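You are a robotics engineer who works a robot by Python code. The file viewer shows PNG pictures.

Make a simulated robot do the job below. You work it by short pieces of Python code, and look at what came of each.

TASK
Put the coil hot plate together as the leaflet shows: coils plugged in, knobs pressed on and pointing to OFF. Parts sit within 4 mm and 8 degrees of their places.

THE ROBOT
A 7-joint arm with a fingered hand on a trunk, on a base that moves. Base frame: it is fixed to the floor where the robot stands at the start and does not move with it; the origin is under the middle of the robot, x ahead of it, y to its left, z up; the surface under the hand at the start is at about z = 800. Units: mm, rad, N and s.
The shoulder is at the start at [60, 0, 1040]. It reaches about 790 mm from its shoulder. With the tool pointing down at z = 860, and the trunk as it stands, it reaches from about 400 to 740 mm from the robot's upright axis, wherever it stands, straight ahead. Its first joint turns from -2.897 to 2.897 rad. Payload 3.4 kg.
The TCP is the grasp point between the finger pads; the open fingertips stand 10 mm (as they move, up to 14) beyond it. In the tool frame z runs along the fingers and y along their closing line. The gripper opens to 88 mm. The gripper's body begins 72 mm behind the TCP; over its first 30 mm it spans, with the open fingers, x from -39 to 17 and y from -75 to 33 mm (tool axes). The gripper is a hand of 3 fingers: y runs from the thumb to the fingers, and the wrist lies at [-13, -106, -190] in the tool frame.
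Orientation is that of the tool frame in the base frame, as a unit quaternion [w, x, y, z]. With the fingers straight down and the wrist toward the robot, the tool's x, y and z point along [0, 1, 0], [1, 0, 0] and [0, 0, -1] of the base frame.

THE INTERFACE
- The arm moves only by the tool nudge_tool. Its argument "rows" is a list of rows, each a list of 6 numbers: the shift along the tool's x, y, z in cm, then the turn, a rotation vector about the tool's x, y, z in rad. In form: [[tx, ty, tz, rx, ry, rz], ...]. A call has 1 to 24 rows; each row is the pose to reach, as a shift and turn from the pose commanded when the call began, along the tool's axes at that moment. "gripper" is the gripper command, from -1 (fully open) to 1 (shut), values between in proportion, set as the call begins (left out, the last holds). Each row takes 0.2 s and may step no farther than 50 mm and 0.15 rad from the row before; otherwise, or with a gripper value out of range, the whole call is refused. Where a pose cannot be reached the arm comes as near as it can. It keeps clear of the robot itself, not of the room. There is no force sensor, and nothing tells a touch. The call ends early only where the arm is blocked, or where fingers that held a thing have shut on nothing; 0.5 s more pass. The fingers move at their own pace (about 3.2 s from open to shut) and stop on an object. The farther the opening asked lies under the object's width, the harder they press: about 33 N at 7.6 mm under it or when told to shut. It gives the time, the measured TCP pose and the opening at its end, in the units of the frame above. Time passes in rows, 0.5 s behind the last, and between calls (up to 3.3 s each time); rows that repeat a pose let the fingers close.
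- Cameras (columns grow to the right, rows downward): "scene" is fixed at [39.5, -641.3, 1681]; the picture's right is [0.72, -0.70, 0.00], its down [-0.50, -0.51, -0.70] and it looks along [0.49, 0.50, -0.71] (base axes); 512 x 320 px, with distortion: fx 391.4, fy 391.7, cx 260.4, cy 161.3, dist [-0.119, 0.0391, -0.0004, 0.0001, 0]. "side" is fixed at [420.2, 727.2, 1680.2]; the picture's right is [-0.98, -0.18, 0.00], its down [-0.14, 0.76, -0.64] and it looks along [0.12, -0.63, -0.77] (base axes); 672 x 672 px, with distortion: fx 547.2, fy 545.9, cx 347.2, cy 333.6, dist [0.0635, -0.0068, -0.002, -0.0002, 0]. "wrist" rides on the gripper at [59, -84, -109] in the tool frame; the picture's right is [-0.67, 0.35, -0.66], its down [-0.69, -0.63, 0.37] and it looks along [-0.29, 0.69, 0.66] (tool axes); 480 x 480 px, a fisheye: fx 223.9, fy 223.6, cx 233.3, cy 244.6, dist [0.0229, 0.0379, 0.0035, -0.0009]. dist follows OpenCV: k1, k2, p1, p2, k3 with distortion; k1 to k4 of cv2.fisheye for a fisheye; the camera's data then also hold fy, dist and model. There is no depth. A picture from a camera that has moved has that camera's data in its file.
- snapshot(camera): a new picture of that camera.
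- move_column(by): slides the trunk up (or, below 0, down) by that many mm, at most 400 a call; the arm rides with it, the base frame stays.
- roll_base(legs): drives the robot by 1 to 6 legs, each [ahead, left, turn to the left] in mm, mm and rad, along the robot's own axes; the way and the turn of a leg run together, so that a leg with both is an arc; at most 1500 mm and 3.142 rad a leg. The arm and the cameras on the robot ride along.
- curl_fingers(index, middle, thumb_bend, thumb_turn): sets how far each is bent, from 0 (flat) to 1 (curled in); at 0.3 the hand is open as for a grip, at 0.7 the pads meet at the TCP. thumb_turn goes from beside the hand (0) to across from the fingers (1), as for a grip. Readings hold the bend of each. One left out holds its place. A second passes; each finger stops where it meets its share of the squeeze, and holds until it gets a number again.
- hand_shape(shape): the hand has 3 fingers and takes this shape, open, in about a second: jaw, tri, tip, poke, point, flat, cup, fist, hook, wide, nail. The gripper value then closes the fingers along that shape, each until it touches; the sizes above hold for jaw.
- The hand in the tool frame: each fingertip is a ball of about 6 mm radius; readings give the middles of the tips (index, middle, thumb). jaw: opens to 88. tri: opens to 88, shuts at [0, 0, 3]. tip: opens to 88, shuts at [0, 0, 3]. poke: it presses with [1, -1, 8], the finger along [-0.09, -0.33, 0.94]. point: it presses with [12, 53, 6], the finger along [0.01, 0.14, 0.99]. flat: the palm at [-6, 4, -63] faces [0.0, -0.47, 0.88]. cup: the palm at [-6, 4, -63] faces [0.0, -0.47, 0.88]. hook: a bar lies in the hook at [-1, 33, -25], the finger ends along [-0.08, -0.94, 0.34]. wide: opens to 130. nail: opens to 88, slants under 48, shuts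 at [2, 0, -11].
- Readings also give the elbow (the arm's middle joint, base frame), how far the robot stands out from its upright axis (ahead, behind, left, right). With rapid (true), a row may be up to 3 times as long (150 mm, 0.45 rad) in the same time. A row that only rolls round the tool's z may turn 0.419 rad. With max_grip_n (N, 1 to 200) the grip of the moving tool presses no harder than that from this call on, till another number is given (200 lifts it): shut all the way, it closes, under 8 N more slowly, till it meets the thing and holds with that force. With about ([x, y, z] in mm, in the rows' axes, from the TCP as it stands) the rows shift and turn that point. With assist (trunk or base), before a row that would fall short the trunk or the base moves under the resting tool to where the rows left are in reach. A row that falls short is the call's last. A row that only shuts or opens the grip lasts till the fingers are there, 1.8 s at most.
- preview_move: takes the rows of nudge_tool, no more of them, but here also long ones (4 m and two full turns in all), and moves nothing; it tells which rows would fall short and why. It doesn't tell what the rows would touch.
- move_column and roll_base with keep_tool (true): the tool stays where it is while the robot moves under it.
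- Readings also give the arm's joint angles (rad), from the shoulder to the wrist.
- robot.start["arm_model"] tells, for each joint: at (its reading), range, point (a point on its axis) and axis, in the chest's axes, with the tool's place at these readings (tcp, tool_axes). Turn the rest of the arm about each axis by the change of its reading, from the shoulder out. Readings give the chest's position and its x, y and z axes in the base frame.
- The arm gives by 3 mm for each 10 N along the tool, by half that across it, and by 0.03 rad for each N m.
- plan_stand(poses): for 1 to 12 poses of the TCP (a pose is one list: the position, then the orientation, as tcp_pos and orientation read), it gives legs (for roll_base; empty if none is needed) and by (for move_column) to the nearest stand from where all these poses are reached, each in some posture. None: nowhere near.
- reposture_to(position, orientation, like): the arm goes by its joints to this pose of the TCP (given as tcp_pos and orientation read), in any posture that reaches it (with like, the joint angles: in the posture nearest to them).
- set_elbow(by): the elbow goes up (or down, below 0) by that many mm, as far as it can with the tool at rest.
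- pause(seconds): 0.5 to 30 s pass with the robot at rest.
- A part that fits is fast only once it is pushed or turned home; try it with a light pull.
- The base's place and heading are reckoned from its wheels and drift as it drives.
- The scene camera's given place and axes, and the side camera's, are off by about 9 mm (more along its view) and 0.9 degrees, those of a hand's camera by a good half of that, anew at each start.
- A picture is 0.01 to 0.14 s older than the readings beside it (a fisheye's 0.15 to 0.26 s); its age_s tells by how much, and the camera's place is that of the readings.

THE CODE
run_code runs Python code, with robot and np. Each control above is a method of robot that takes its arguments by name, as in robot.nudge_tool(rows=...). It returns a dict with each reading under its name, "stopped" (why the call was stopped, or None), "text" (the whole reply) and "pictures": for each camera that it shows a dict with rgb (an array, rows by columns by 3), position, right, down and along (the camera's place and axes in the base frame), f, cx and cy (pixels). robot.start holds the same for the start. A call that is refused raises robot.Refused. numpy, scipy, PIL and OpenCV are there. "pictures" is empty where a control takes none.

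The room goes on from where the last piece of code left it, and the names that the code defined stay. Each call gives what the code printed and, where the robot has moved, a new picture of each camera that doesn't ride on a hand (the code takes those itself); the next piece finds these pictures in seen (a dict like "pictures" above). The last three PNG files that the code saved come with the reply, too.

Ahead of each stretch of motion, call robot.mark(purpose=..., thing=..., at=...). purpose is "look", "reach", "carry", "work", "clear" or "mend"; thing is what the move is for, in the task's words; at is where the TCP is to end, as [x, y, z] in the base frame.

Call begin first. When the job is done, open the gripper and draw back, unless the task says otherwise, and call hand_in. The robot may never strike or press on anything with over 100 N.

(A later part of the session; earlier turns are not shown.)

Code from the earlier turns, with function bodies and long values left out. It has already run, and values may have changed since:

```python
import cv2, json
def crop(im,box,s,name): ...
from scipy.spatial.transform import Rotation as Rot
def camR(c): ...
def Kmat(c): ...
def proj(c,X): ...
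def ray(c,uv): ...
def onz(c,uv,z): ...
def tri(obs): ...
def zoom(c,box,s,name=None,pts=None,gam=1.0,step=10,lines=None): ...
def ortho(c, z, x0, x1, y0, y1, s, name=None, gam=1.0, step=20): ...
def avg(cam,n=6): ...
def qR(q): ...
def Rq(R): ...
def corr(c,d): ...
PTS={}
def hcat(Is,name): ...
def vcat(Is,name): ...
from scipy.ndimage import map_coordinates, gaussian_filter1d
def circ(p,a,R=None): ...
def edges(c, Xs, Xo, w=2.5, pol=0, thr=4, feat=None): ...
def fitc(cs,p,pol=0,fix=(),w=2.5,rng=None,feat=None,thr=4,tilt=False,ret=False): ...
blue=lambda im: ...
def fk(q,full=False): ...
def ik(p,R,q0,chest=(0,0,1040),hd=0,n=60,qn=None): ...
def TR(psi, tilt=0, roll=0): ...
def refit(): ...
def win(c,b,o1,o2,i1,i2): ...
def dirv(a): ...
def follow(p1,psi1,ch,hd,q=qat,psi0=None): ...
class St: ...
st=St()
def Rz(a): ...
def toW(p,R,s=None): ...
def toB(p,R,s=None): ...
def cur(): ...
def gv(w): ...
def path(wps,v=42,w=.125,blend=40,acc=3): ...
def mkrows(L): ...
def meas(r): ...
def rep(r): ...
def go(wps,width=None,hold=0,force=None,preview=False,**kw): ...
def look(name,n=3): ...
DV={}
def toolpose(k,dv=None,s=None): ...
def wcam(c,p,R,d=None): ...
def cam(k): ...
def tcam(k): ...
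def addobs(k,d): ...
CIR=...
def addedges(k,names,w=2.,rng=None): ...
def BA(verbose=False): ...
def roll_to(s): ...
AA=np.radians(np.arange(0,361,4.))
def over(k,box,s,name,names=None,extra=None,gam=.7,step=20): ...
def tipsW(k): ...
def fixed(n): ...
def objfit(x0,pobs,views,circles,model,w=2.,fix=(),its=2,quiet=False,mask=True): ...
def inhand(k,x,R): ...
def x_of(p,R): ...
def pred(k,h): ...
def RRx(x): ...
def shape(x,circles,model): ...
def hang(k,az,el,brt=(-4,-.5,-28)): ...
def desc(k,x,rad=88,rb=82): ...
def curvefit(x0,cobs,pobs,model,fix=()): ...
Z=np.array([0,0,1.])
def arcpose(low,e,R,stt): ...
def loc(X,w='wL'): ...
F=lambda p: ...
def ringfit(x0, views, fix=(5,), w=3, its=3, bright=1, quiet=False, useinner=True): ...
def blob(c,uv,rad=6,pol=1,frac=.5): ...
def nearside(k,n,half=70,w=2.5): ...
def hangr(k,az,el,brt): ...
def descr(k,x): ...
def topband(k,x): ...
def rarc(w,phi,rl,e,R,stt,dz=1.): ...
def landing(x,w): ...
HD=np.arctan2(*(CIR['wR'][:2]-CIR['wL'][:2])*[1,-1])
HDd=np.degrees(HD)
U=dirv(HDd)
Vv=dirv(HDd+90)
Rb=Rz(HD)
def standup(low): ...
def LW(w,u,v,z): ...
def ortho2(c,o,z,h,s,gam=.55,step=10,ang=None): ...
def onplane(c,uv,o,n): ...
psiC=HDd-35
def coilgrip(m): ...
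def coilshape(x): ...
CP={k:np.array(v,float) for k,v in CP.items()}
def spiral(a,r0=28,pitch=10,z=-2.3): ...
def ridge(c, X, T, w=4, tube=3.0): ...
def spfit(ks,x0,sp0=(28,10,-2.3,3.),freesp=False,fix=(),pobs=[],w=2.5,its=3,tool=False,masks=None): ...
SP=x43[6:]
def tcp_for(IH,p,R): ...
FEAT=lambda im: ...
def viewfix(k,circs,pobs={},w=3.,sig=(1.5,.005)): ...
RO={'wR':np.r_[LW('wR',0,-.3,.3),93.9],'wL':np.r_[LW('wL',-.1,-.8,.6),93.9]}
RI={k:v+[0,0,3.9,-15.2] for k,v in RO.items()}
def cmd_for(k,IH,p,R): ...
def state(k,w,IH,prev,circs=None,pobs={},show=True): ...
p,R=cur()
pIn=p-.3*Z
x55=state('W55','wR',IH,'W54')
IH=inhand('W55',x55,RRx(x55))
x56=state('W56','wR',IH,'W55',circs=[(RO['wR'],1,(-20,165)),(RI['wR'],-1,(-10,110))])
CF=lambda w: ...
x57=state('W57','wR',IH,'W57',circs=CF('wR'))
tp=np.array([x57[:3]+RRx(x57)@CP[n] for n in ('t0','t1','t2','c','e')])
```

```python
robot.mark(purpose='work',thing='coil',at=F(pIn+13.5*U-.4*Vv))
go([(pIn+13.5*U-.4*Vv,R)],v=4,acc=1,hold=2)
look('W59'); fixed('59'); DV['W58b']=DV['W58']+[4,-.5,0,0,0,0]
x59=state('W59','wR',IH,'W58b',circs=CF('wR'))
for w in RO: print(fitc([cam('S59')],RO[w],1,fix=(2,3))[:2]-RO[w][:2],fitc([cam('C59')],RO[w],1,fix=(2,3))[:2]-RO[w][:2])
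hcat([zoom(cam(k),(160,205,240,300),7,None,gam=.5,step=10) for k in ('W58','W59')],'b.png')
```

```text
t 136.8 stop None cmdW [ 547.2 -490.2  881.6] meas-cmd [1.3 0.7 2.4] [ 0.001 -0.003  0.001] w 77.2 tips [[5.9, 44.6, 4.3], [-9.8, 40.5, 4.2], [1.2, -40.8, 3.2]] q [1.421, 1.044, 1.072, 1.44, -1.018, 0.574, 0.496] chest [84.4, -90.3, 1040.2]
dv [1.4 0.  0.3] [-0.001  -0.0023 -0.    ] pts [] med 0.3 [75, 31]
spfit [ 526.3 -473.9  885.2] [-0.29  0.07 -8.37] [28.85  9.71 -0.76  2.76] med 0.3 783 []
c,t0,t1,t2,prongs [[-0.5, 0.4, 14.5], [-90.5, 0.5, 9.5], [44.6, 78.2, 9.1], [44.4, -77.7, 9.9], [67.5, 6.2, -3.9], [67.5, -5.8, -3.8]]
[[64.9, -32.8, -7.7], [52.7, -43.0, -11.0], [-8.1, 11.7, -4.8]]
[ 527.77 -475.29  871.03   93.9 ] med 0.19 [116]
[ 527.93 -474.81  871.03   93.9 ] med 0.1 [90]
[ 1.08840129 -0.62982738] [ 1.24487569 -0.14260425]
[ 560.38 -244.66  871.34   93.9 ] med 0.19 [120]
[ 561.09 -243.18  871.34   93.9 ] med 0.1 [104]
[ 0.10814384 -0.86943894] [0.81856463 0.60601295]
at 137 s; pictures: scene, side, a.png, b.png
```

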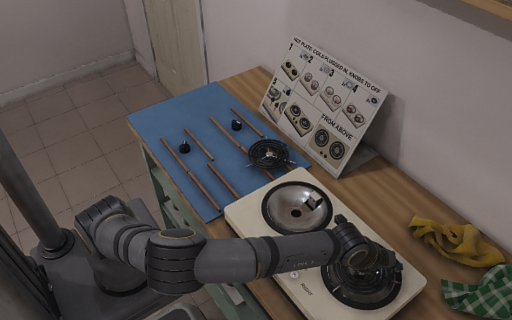

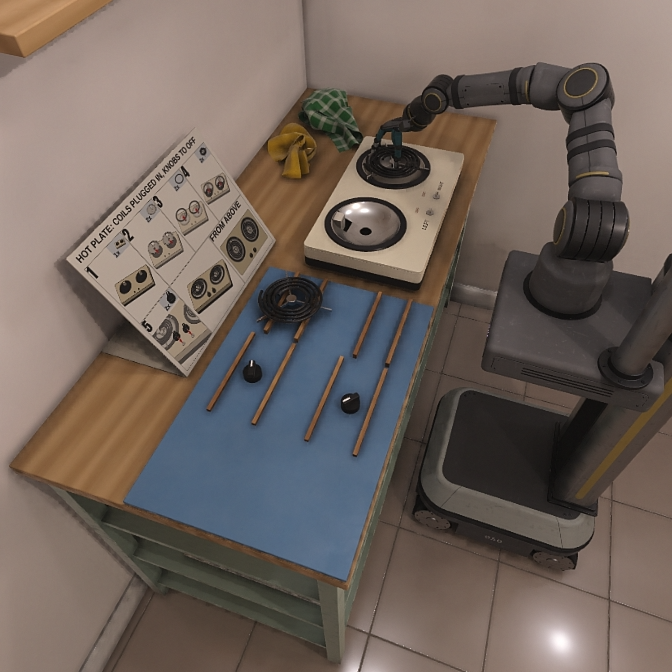

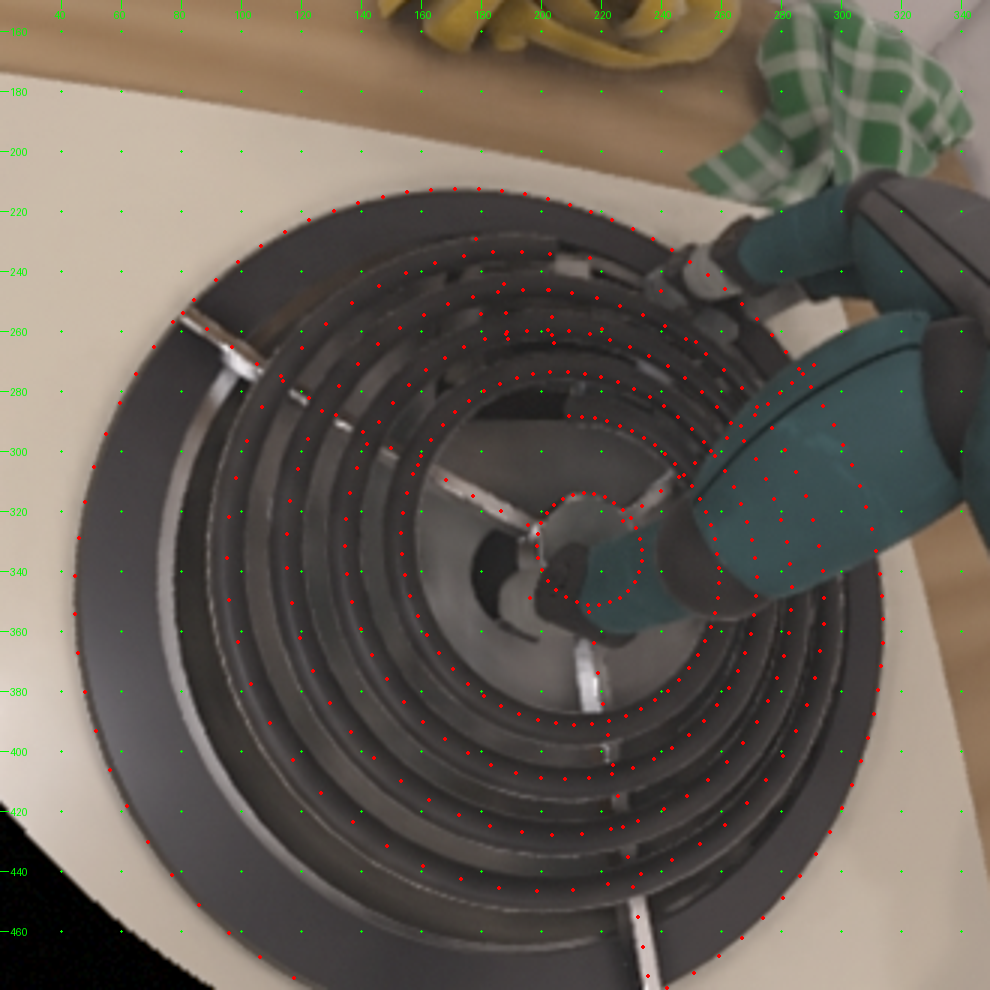

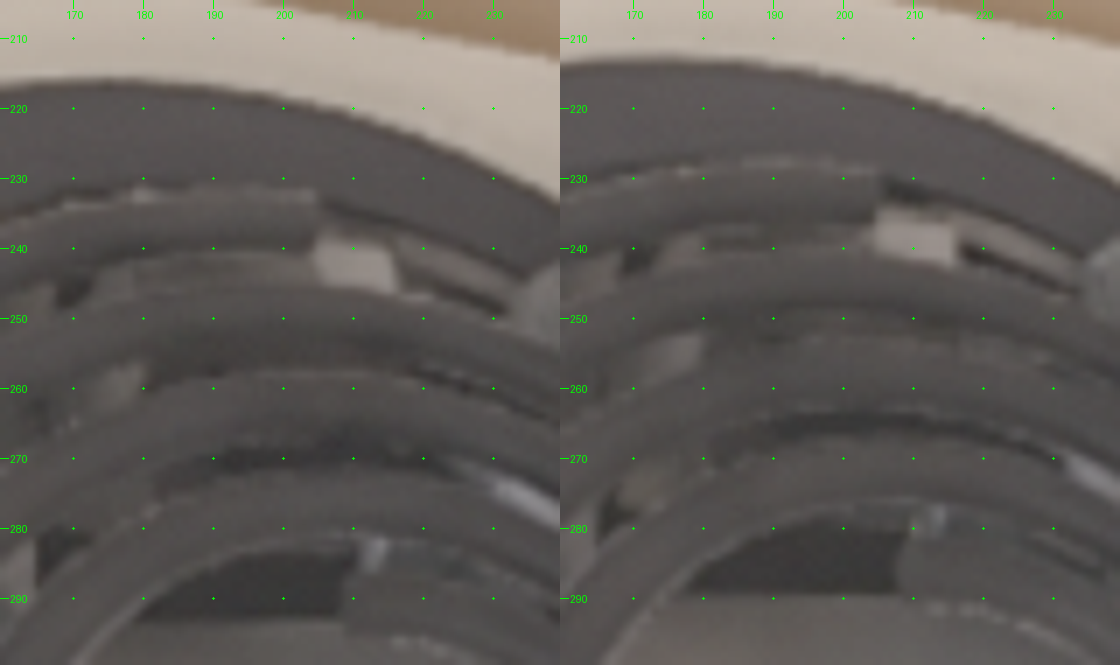

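```python
psiB=HDd-33; RgB=TR(psiB)@Rot.from_rotvec([-np.radians(1.0),0,0]).as_matrix(); print(RgB[:,1])
gB=PTS['medB']+32.2*dirv(psiB)+(-1.7+1.0)*Z
p,R=cur(); pn=pIn+16.5*U-.4*Vv; yy=dirv(psiC)
wps=[(pn+1.5*yy+70*Z+15*Vv,R),(gB+95*Z-40*Vv,RgB),(gB+17*Z,RgB)]
go(wps+[(gB,RgB)],preview=True)
robot.mark(purpose='clear',thing='coil',at=F(pn+1.5*yy+22*Z))
L=[toB(pn+a*yy+b*Z,R) for a,b in((.3,1),(1.2,3),(1.5,5.5),(1.5,9),(1.5,14),(1.5,22))]
r=robot.nudge_tool(rows=mkrows(L),gripper=gv(88)); st.p,st.R=L[-1]; rep(r)
if not r['stopped']:
    look('W60')
    over('W60',(20,150,350,480),3,'a.png',names=[],extra=np.vstack([coilshape(x59),tipsW('W60'),circ(RO['wR'],AA)]))
```

```text
[ 0.75113276 -0.65992045  0.01745241]
16 every row is in reach
fingertips at the last pose, as now bent (base frame): [[745.0, -75.0, 829.0], [732.0, -84.0, 829.0], [678.0, -21.0, 828.0]]
t 138.7 stop None cmdW [ 551.3 -491.7  903.6] meas-cmd [-1.4  1.1 -0.3] [-0.001 -0.004 -0.001] w 87.1 tips [[4.5, 46.4, 3.1], [-9.1, 49.6, 4.2], [0.2, -50.4, 1.0]] q [1.419, 1.019, 1.098, 1.417, -0.984, 0.618, 0.48] chest [84.1, -90.1, 1040.2]
at 139 s; pictures: scene, side, a.png
```

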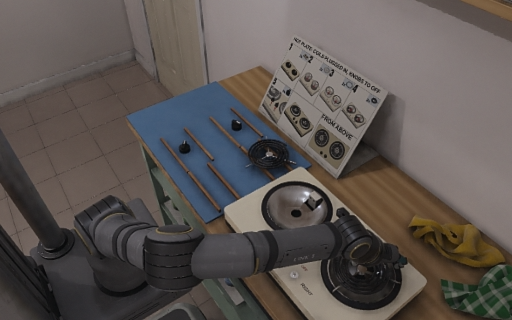

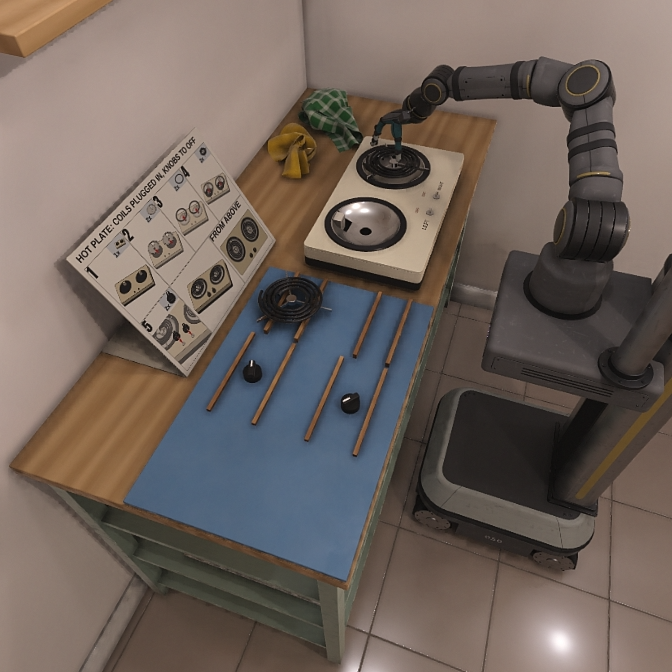

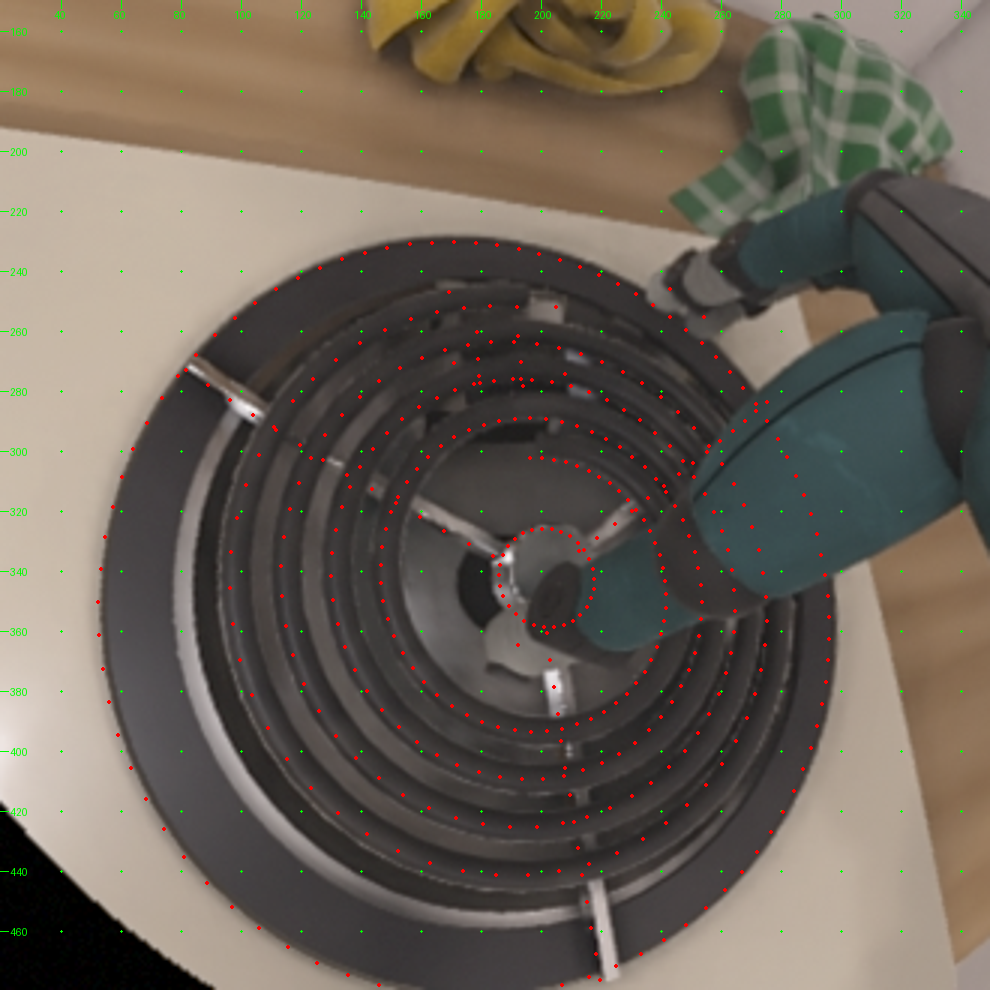

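```python
DV['W60']=np.zeros(6); viewfix('W60',CF('wR')); x60=spfit(['W60'],x59[:6],SP,fix=(5,)); print(loc(x60[:3],'wR'))
wps=[(cur()[0]+30*Z+25*Vv,R),(gB+90*Z-25*Vv,RgB),(gB+17*Z,RgB)]
robot.mark(purpose='reach',thing='coil',at=F(gB))
go(wps,v=40,blend=35,hold=2)
look('W61'); fixed('61')
xB=np.r_[PTS['medB'],0,0,HD]
over('W61',(20,150,350,480),3,'a.png',names=[],extra=np.vstack([coilshape(xB),tipsW('W61')]))
```

```text
dv [-1.1  1.  -2.3] [-0.0013 -0.0027 -0.0001] pts [] med 0.2 [80, 33]
spfit [ 526.1 -474.1  885.1] [-0.17  0.17 -8.37] [28.85  9.71 -0.76  2.76] med 0.3 762 []
[-0.6  0.2 14.4]
t 143.0 stop None cmdW [704.7 -42.3 851.1] meas-cmd [-0.9  1.2 -2.6] [-0.005 -0.004 -0.005] w 85.1 tips [[4.7, 47.8, 3.6], [-9.1, 49.6, 4.2], [0.2, -50.4, 1.0]] q [0.108, 0.988, 0.768, 1.372, -1.492, 1.059, 1.745] chest [82.3, -88.8, 1040.4]
at 143 s; pictures: scene, side, a.png
```

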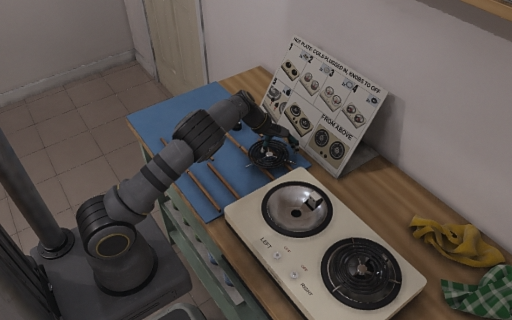

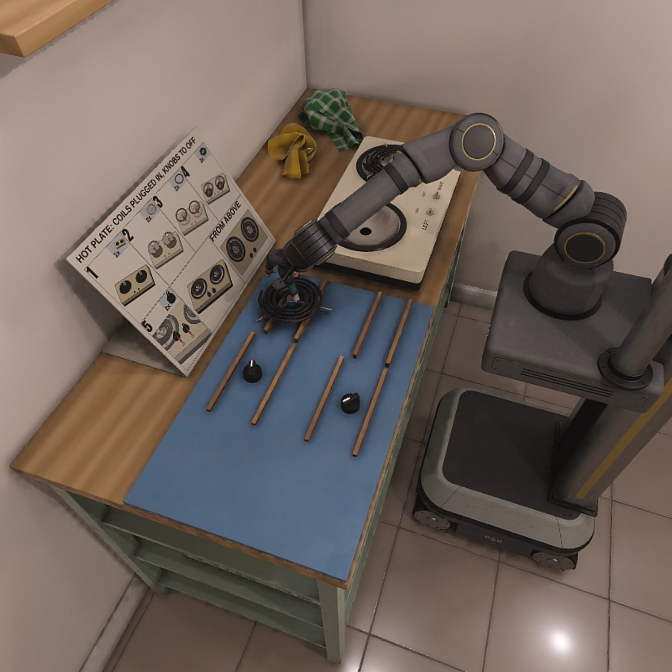

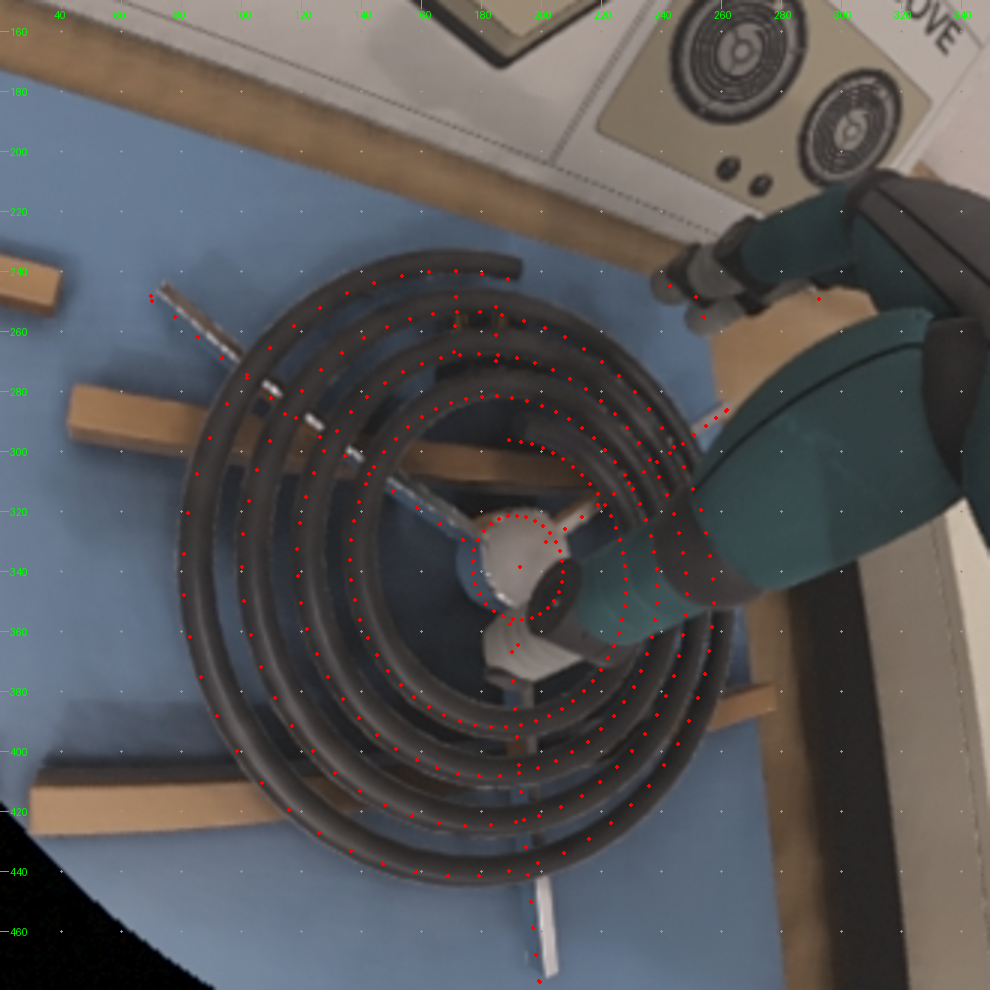

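```python
look('W62')
FB=lambda im:(im[...,2]-im[...,0]*.6); FL=lambda im:im.mean(2); FEAT=FB
p62=[('W62','t1',(73.2,244.5)),('W62','e',(193.7,239)),('W62','t0',(203.4,474.6)),('W62','c',(194.8,336))]
x,_=objfit(xB,p62,[],[],CP,its=1,fix=(3,4))
x62=spfit(['W62'],x,SP,w=2,its=4,pobs=p62[:3])
T=(tipsW('W62')-x62[:3])@Rb; print(T,np.hypot(T[:,0],T[:,1]),np.degrees(np.arctan2(T[:,1],T[:,0])))
over('W62',(40,180,320,480),3.4,'a.png',names=[],extra=np.vstack([coilshape(x62),tipsW('W62')]))
```

```text
pos [681.9 -22.8 837.5] tilt/yaw deg [ 0.    0.   -8.22] med 0.18 8 pts [ 0.1  0.  -0.4  0.1  0.   0.1  2.  -0.2]
spfit [682.1 -22.5 836.4] [ 0.62  0.18 -8.24] [28.85  9.71 -0.76  2.76] med 0.3 715 [-0.5 -0.  -1.7  0.6 -1.1 -0.2]
[[ 67.97362761 -38.44386105  11.95751642]
 [ 61.97576812 -51.00341899  11.38902214]
 [-16.86021011  11.28224251  12.84329412]] [78.09189781 80.26421733 20.28683517] [-29.49120865 -39.4529263  146.21099396]
at 143 s; pictures: a.png
```

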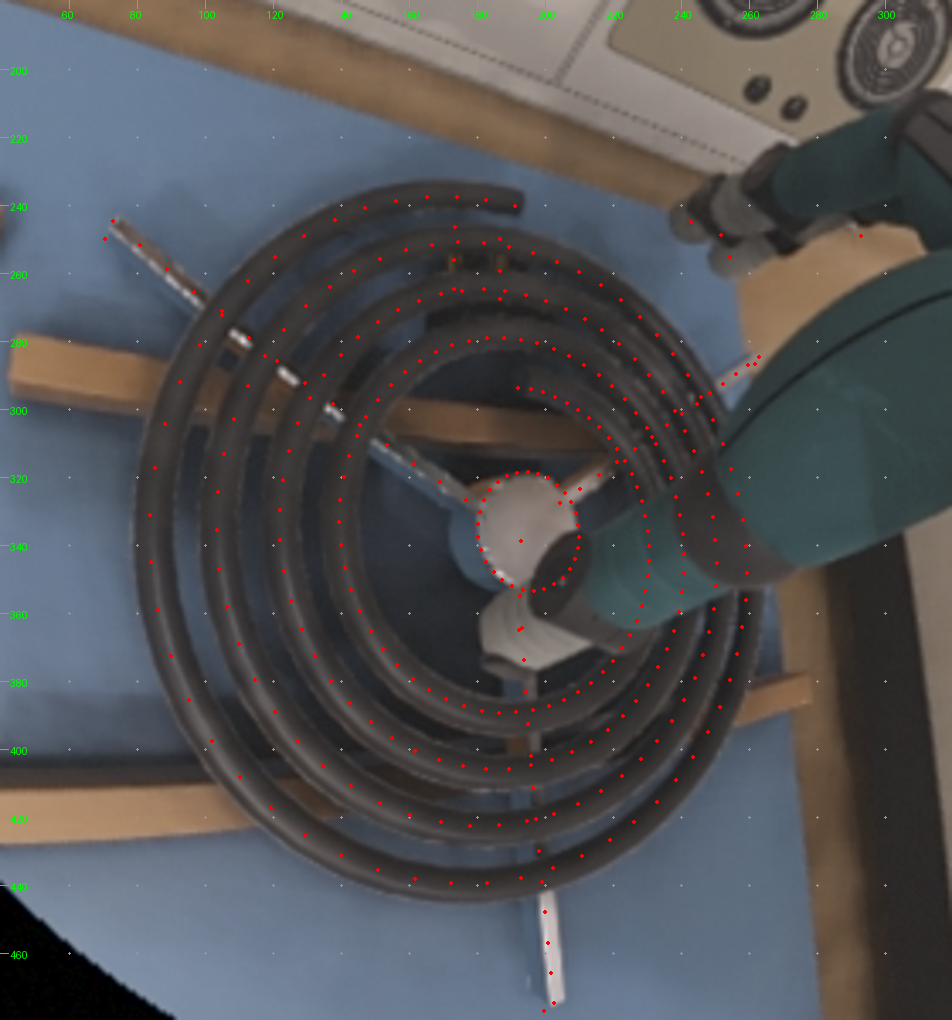

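```python
th=tipsW('W62')[2]; d=x62[:3]-17.1*dirv(psiB)-th; d[2]=0; print(d)
gB2=cur()[0]+d-15.8*Z
robot.mark(purpose='reach',thing='coil',at=F(gB2))
go([(gB2+12*Z,RgB),(gB2,RgB)],v=5,blend=1.5,acc=1,hold=1)
look('W63')
x63=spfit(['W63'],x62[:6],SP,w=3,its=4,fix=(5,))
T=(tipsW('W63')-x63[:3])@Rb; print(T,np.hypot(T[:,0],T[:,1]))
over('W63',(40,180,320,480),3.4,'a.png',names=[],extra=np.vstack([coilshape(x63),tipsW('W63')]))
```

```text
[ 2.20827496 -2.31197402  0.        ]
t 144.3 stop None cmdW [706.9 -44.6 835.3] meas-cmd [ 0.6 -1.8 -1. ] [-0.004 -0.006 -0.005] w 86.3 tips [[4.7, 47.8, 3.6], [-9.1, 49.6, 4.2], [0.2, -49.9, 1.2]] q [0.101, 1.018, 0.745, 1.36, -1.51, 1.033, 1.759] chest [82.2, -88.8, 1040.4]
spfit [682.6 -23.2 835. ] [ 0.37  0.44 -8.24] [28.85  9.71 -0.76  2.76] med 0.49 356 []
[[ 69.84022531 -39.7956829   -2.43834303]
 [ 63.84236583 -52.35524084  -3.00683731]
 [-14.57141363   9.65624157  -1.74380867]] [80.38254443 82.56463479 17.48053478]
at 144 s; pictures: scene, side, a.png
```

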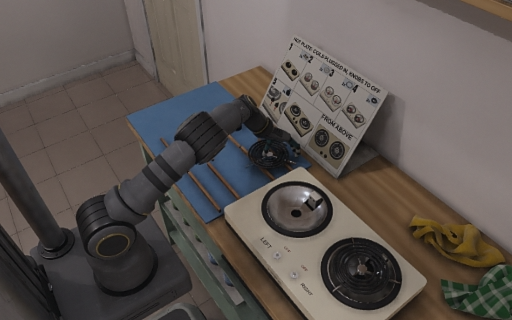

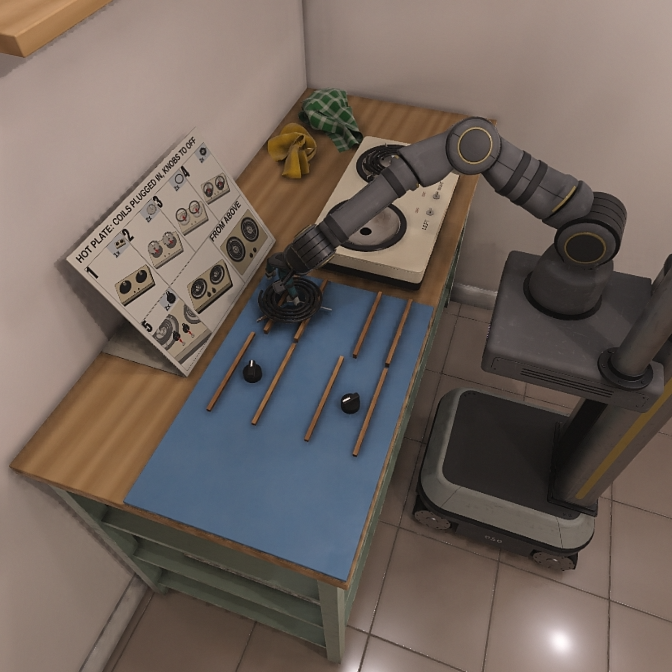

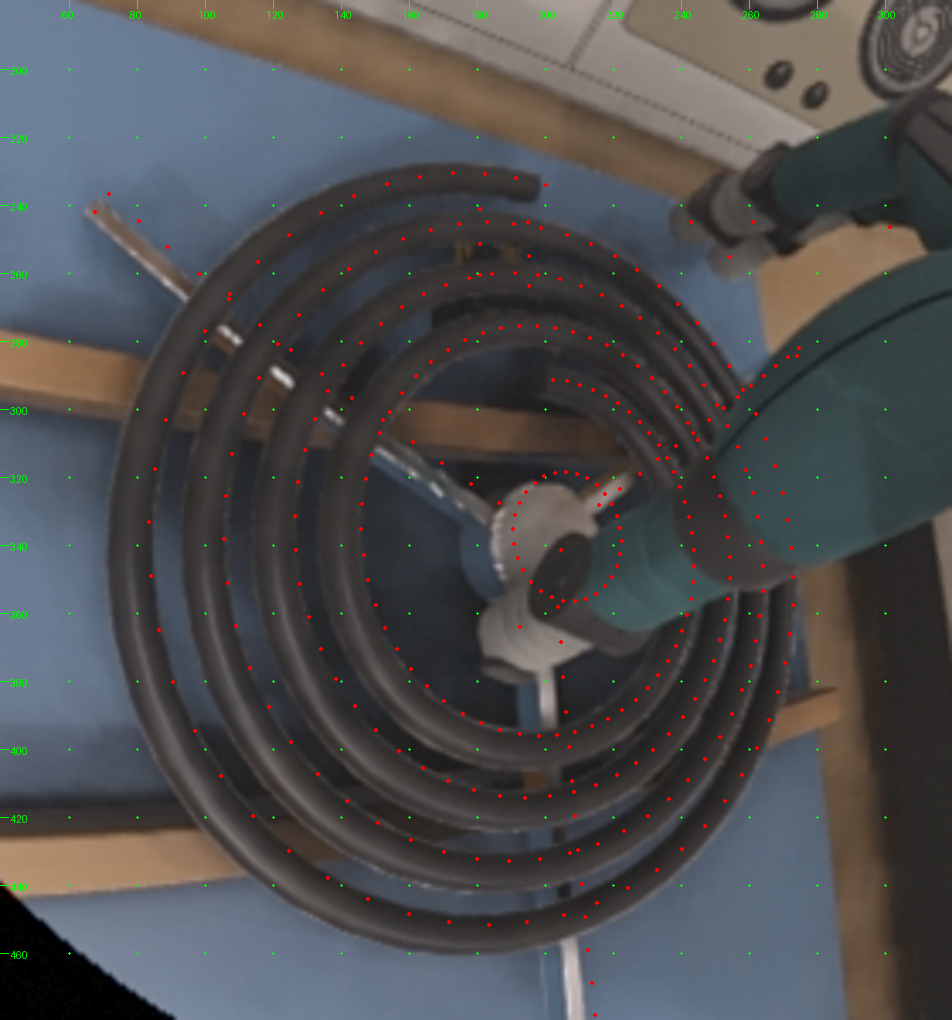

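```python
look('W64')
def track(k,x0,feat=None,span=5):
    # coarse search on darkness along the spiral, then edge fit
    c=cam(k); im=cv2.GaussianBlur((feat or FEAT)(c['rgb'].astype(np.float32)),(0,0),1.); a=np.linspace(0,8*np.pi,400)
    S0=spiral(a,*SP[:3]); S1=spiral(a,SP[0]+4.9,*SP[1:3]); S2=spiral(a,SP[0]-4.9,*SP[1:3]); m=(np.degrees(-a)%360<200)
    best=None
    for du in np.arange(-span,span+.1,1):
      for dv in np.arange(-span,span+.1,1):
        for dz in np.arange(-4,4.1,2):
            x=np.array(x0[:6]); x[:3]+=[du,dv,dz]; R=RRx(x); g=lambda S:map_coordinates(im,proj(c,x[:3]+S[m]@R.T)[:,::-1].T,order=1).mean()
            sc=g(S1)+g(S2)-2*g(S0)
            if best is None or sc>best[0]: best=(sc,x)
    return best[1]
x=track('W64',x62)
x64=spfit(['W64'],x,SP,w=2,its=4,pobs=[('W64','t1',(66,239.5)),('W64','e',(198.5,235))])
T=(tipsW('W64')-x64[:3])@Rb; print(T,np.hypot(T[:,0],T[:,1]),np.degrees(np.arctan2(T[:,1],T[:,0])))
over('W64',(40,180,320,480),3.4,'a.png',names=[],extra=np.vstack([coilshape(x64),tipsW('W64')]))
```

```text
spfit [682.9 -22.1 832.4] [ 2.98  2.11 -6.85] [28.85  9.71 -0.76  2.76] med 0.5 503 [ 0.1  0.1 -4.6  0.1]
[[ 69.74241599 -40.92367927   0.15329234]
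 [ 63.7445565  -53.48323721  -0.41520195]
 [-14.66922295   8.5282452    0.8478267 ]] [80.86255074 83.20952557 16.96811917] [-30.40369547 -39.99746989 149.82756823]
at 144 s; pictures: a.png
```

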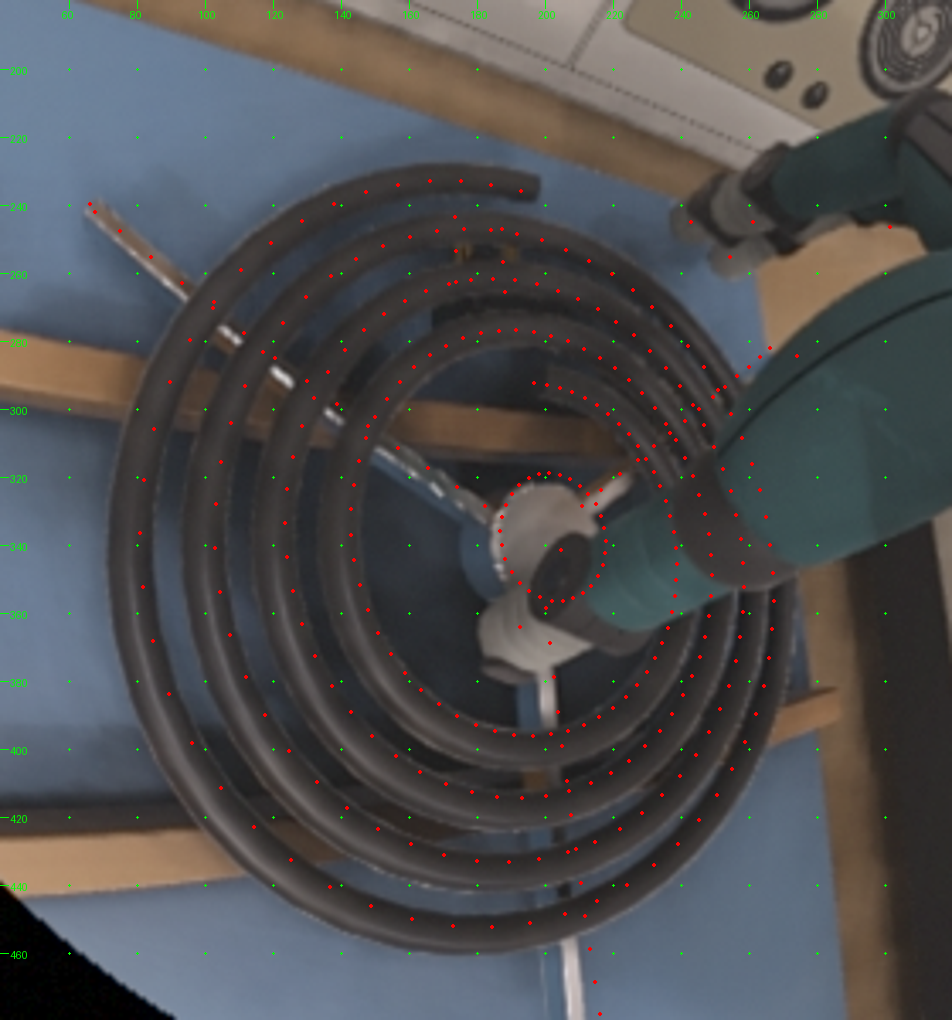

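```python
p64=[('W64','t1',(66,239.5)),('W64','e',(197.3,235)),('W64','c',(199.3,340.7))]
x,_=objfit(x62[:6],p64,[],[],CP,its=1,fix=(3,4))
x64=spfit(['W64'],x,SP,w=2,its=5,pobs=p64[:2],lobs=[('W64','t0',np.array([208.7,474]))])
T=(tipsW('W64')-x64[:3])@Rb; print(T,np.hypot(T[:,0],T[:,1]),np.degrees(np.arctan2(T[:,1],T[:,0])))
over('W64',(40,180,320,480),3.4,'a.png',names=[],extra=np.vstack([coilshape(x64),tipsW('W64')]))
```

```text
pos [681.3 -20.  831.4] tilt/yaw deg [ 0.62  0.18 -8.9 ] med 0.06 6 pts [-0.  -0.  -1.4  1.8  0.  -0. ]
spfit [681.7 -20.4 832.5] [ 0.56  0.28 -7.61] [28.85  9.71 -0.76  2.76] med 0.3 742 [-1.6  1.2 -2.   0.1]
[[ 71.18461056 -42.43181885   0.08729189]
 [ 65.18675107 -54.99137679  -0.48120239]
 [-13.22702838   7.02010562   0.78182625]] [82.87163587 85.28401982 14.97451711] [-30.79838135 -40.15089347 152.04334466]
at 144 s; pictures: a.png
```

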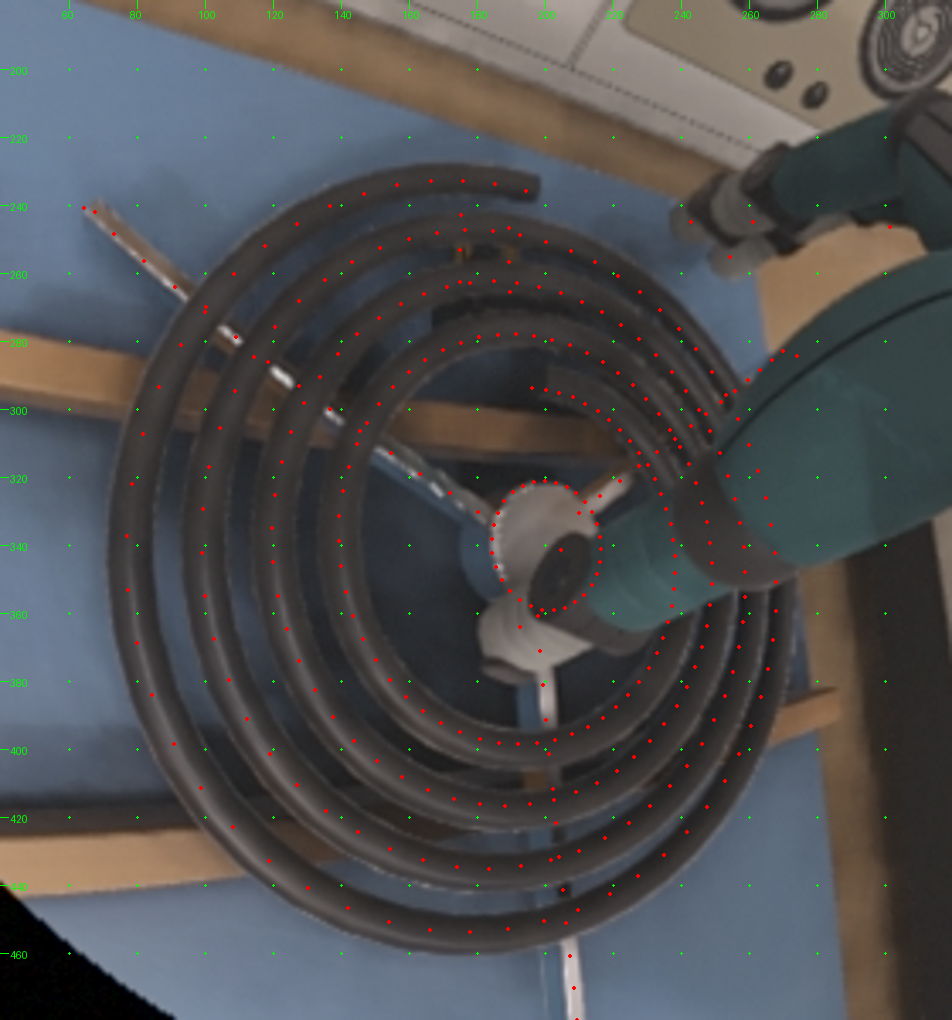

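```python
gB3=gB2+2.3*Vv-.9*U-4.2*Z
robot.mark(purpose='reach',thing='coil',at=F(gB3))
go([(gB3,RgB)],v=3,acc=1,hold=1)
look('W65')
def multi(k,x0,**kw):
    import io,contextlib,re
    best=None
    for d in [(0,0,0),(2,0,0),(-2,0,0),(0,2,0),(0,-2,0),(0,0,3),(0,0,-3),(1.5,-2,3),(-1.5,2,-3),(2.5,-2.5,0),(-2.5,2.5,0)]:
        s=io.StringIO()
        with contextlib.redirect_stdout(s): x=spfit([k],np.array(x0[:6])+np.r_[d,0,0,0],SP,w=2.5,its=4,fix=(5,),**kw)
        m=re.search(r'med ([\d.]+) (\d+)',s.getvalue()); sc=int(m[2])/float(m[1])
        if best is None or sc>best[0]: best=(sc,x,s.getvalue())
    print(best[2],end=''); return best[1]
x65=multi('W65',x64)
T=(tipsW('W65')-x65[:3])@Rb; print(T,np.hypot(T[:,0],T[:,1]),np.degrees(np.arctan2(T[:,1],T[:,0])))
over('W65',(40,180,320,480),3.4,'a.png',names=[],extra=np.vstack([coilshape(x65),tipsW('W65')]))
```

```text
t 145.1 stop None cmdW [706.4 -42.2 831.1] meas-cmd [ 1.3 -0.6 -2.3] [-0.005 -0.004 -0.005] w 85.7 tips [[4.7, 47.8, 3.6], [-9.1, 49.6, 4.2], [0.1, -49.7, 0.7]] q [0.093, 1.026, 0.74, 1.356, -1.515, 1.033, 1.768] chest [82.2, -88.8, 1040.4]
spfit [681.7 -20.2 834.4] [ 0.53  0.05 -7.61] [28.85  9.71 -0.76  2.76] med 0.27 638 []
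[[ 70.34158436 -40.35418951  -6.06428392]
 [ 64.34372487 -52.91374745  -6.63277821]
 [-13.96412833   8.90970932  -4.86633524]] [81.09500046 83.30653995 16.56441367] [-29.84241686 -39.43253406 147.46038811]
at 145 s; pictures: scene, side, a.png
```

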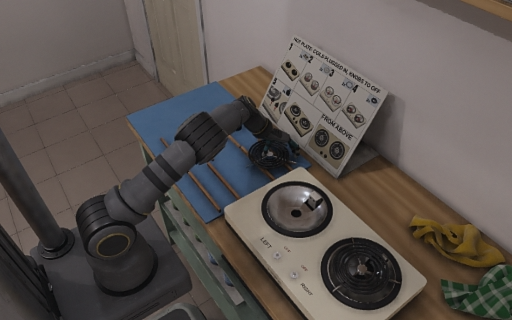

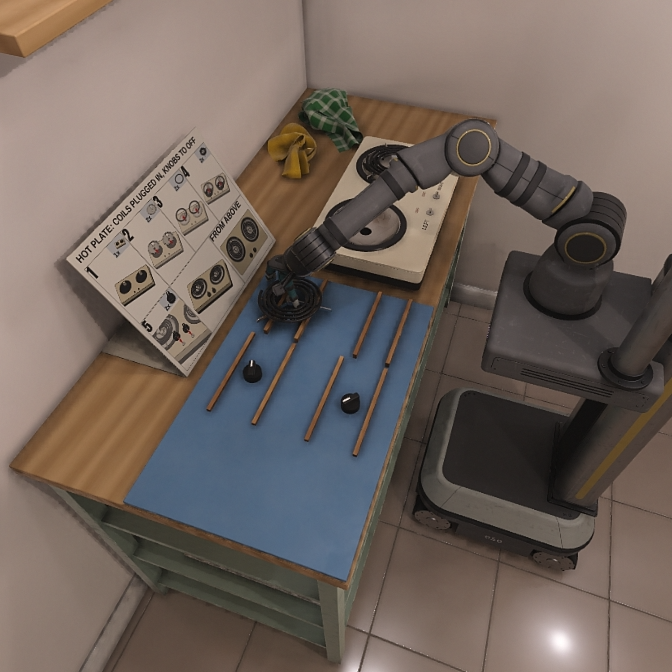

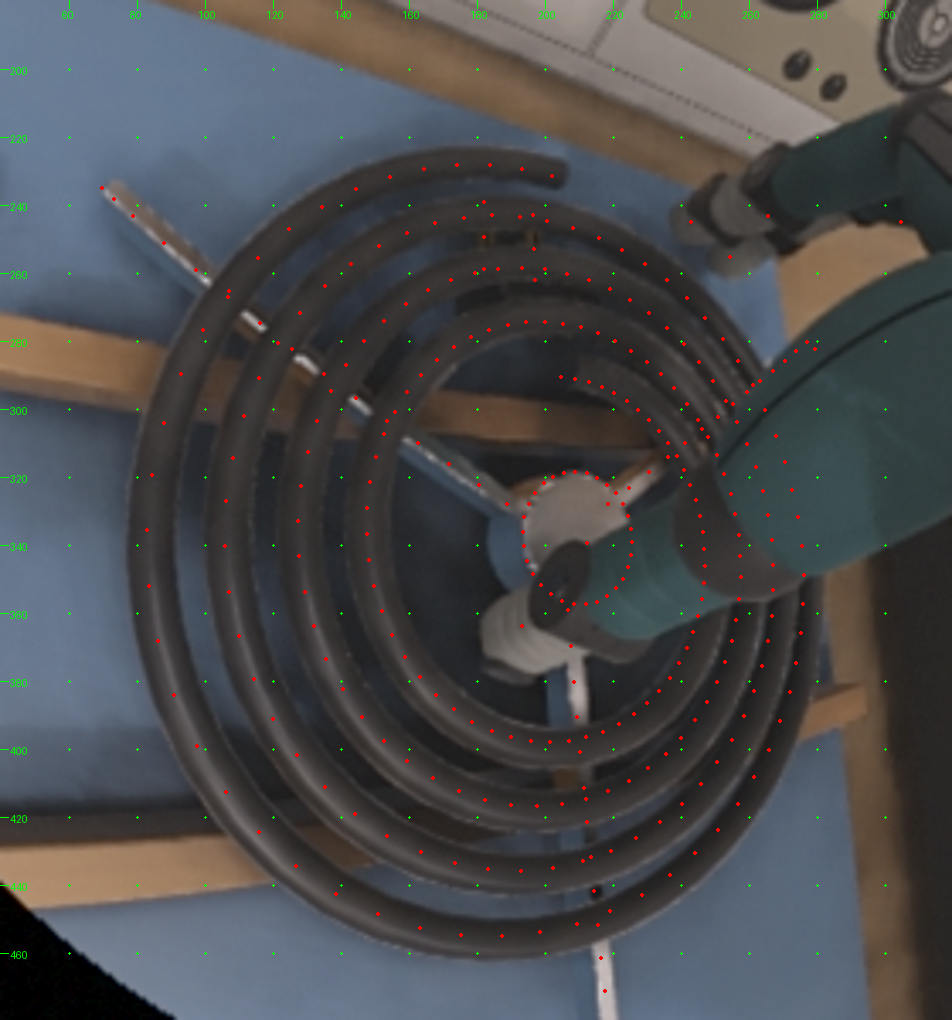

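```python
gB4=gB3+1.8*Z-2*dirv(psiB)
robot.mark(purpose='reach',thing='coil',at=F(gB4))
go([(gB4,RgB)],width=0,force=22,v=1,acc=1,hold=3)
look('W66')
x66=multi('W66',x65)
T=(tipsW('W66')-x66[:3])@RRx(x66); print(T,np.hypot(T[:,0],T[:,1]),np.degrees(np.arctan2(T[:,1],T[:,0])))
over('W66',(40,180,320,480),3.4,'a.png',names=[],extra=np.vstack([coilshape(x66),tipsW('W66')]))
```

```text
t 147.6 stop None cmdW [704.9 -40.9 832.9] meas-cmd [ 0.9 -0.7 -3.5] [-0.004 -0.006 -0.005] w 75.7 tips [[3.7, 42.1, 3.6], [-8.5, 40.6, 4.1], [0.0, -44.0, 3.0]] q [0.093, 1.021, 0.738, 1.363, -1.515, 1.033, 1.775] chest [82.4, -88.8, 1040.4]
spfit [683.2 -21.  837. ] [-0.34  0.01 -7.61] [28.85  9.71 -0.76  2.76] med 0.29 706 []
[[ 61.22765047 -37.08429954  -7.12671079]
 [ 53.21990536 -46.40543249  -7.70333789]
 [-12.46529091   7.59526037  -7.71604751]] [71.58261279 70.61035683 14.59696741] [-31.20240747 -41.08700628 148.64551674]
at 148 s; pictures: scene, side, a.png
```

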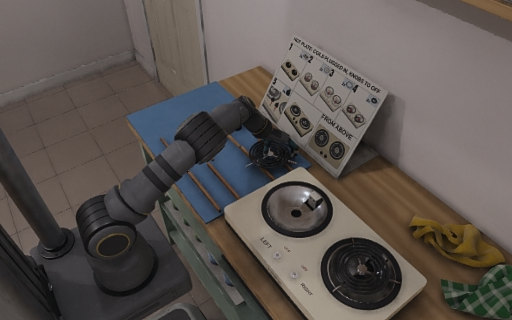

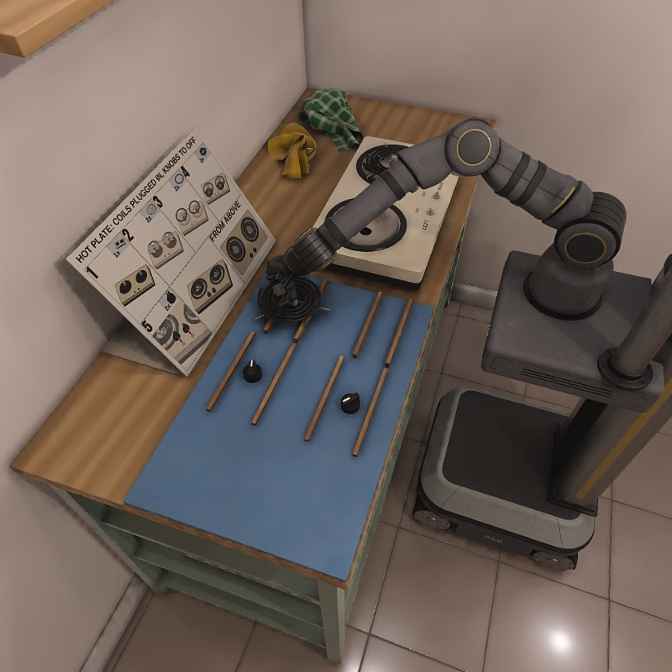

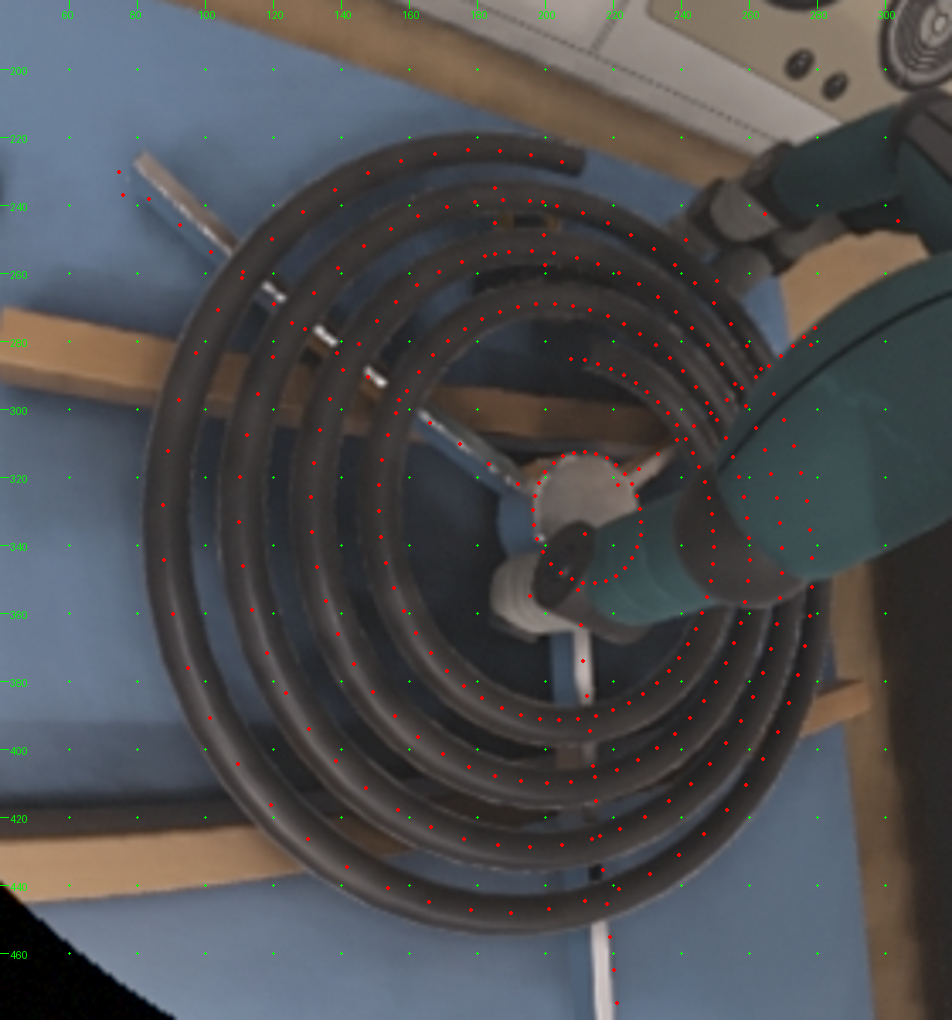

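```python
x66=spfit(['W66'],x66[:6],SP,w=2,its=3,pobs=[('W66','t1',(80,225.5)),('W66','e',(211.7,227.5))],lobs=[('W66','t0',np.array([217,474]))])
IH=inhand('W66',x66,RRx(x66))
ph,Rh=tcp_for(IH,LW('wL',-20,.5,15.3+20),Rb); print(ph)
p0=cur()[0]
wps=[(p0+25*Z,RgB),(np.r_[p0[:2]-10*Vv[:2]-8*U[:2],932],RgB),(np.r_[ph[:2]+15*Vv[:2]+8*U[:2],932],Rh),(ph,Rh)]
robot.mark(purpose='carry',thing='coil',at=F(ph-20*Z))
go(wps,v=26,blend=28,acc=5,hold=2)
look('W67'); fixed('67')
FEAT=FL; PTS.setdefault('sL4',None)
DV['z']=np.zeros(6)
x67=state('W67','wL',IH,'z',circs=[(RO['wL'],1,(-20,160)),(RI['wL'],-1,(-20,110)),(CIR['hL2'],1,(0,360))])
zoom(cam('W67'),(60,190,310,480),3.6,'b.png',gam=.6,step=10)
```

```text
spfit [683.2 -21.  837.1] [-0.28 -0.03 -9.44] [28.85  9.71 -0.76  2.76] med 0.3 734 [-1.5  0.7 -3.  -0.1]
[ 562.83941808 -259.09600129  901.80461581]
t 152.0 stop None cmdW [ 562.8 -259.1  901.8] meas-cmd [-0.4 -1.1 -0.2] [ 0.    -0.001 -0.002] w 74.4 tips [[4.6, 42.7, 4.0], [-10.3, 40.6, 3.1], [0.0, -43.9, 3.3]] q [0.956, 0.389, 0.876, 2.086, -1.368, 0.506, 1.503] chest [82.4, -88.0, 1040.0]
dv [-0.9  0.5 -0.2] [0.0002 0.0076 0.0001] pts [] med 0.3 [59, 24, 86]
spfit [ 539.8 -239.   906.1] [-5.38  4.51 -8.3 ] [28.85  9.71 -0.76  2.76] med 0.3 827 []
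c,t0,t1,t2,prongs [[-21.0, 1.0, 35.3], [-111.1, 0.7, 36.1], [23.3, 77.8, 19.4], [23.8, -77.2, 35.6], [45.7, 4.8, 12.2], [45.7, -7.1, 13.4]]
[[64.0, -33.8, -7.6], [54.4, -45.4, -8.6], [-11.9, 8.0, -8.1]]
at 152 s; pictures: scene, side, a.png, b.png
```

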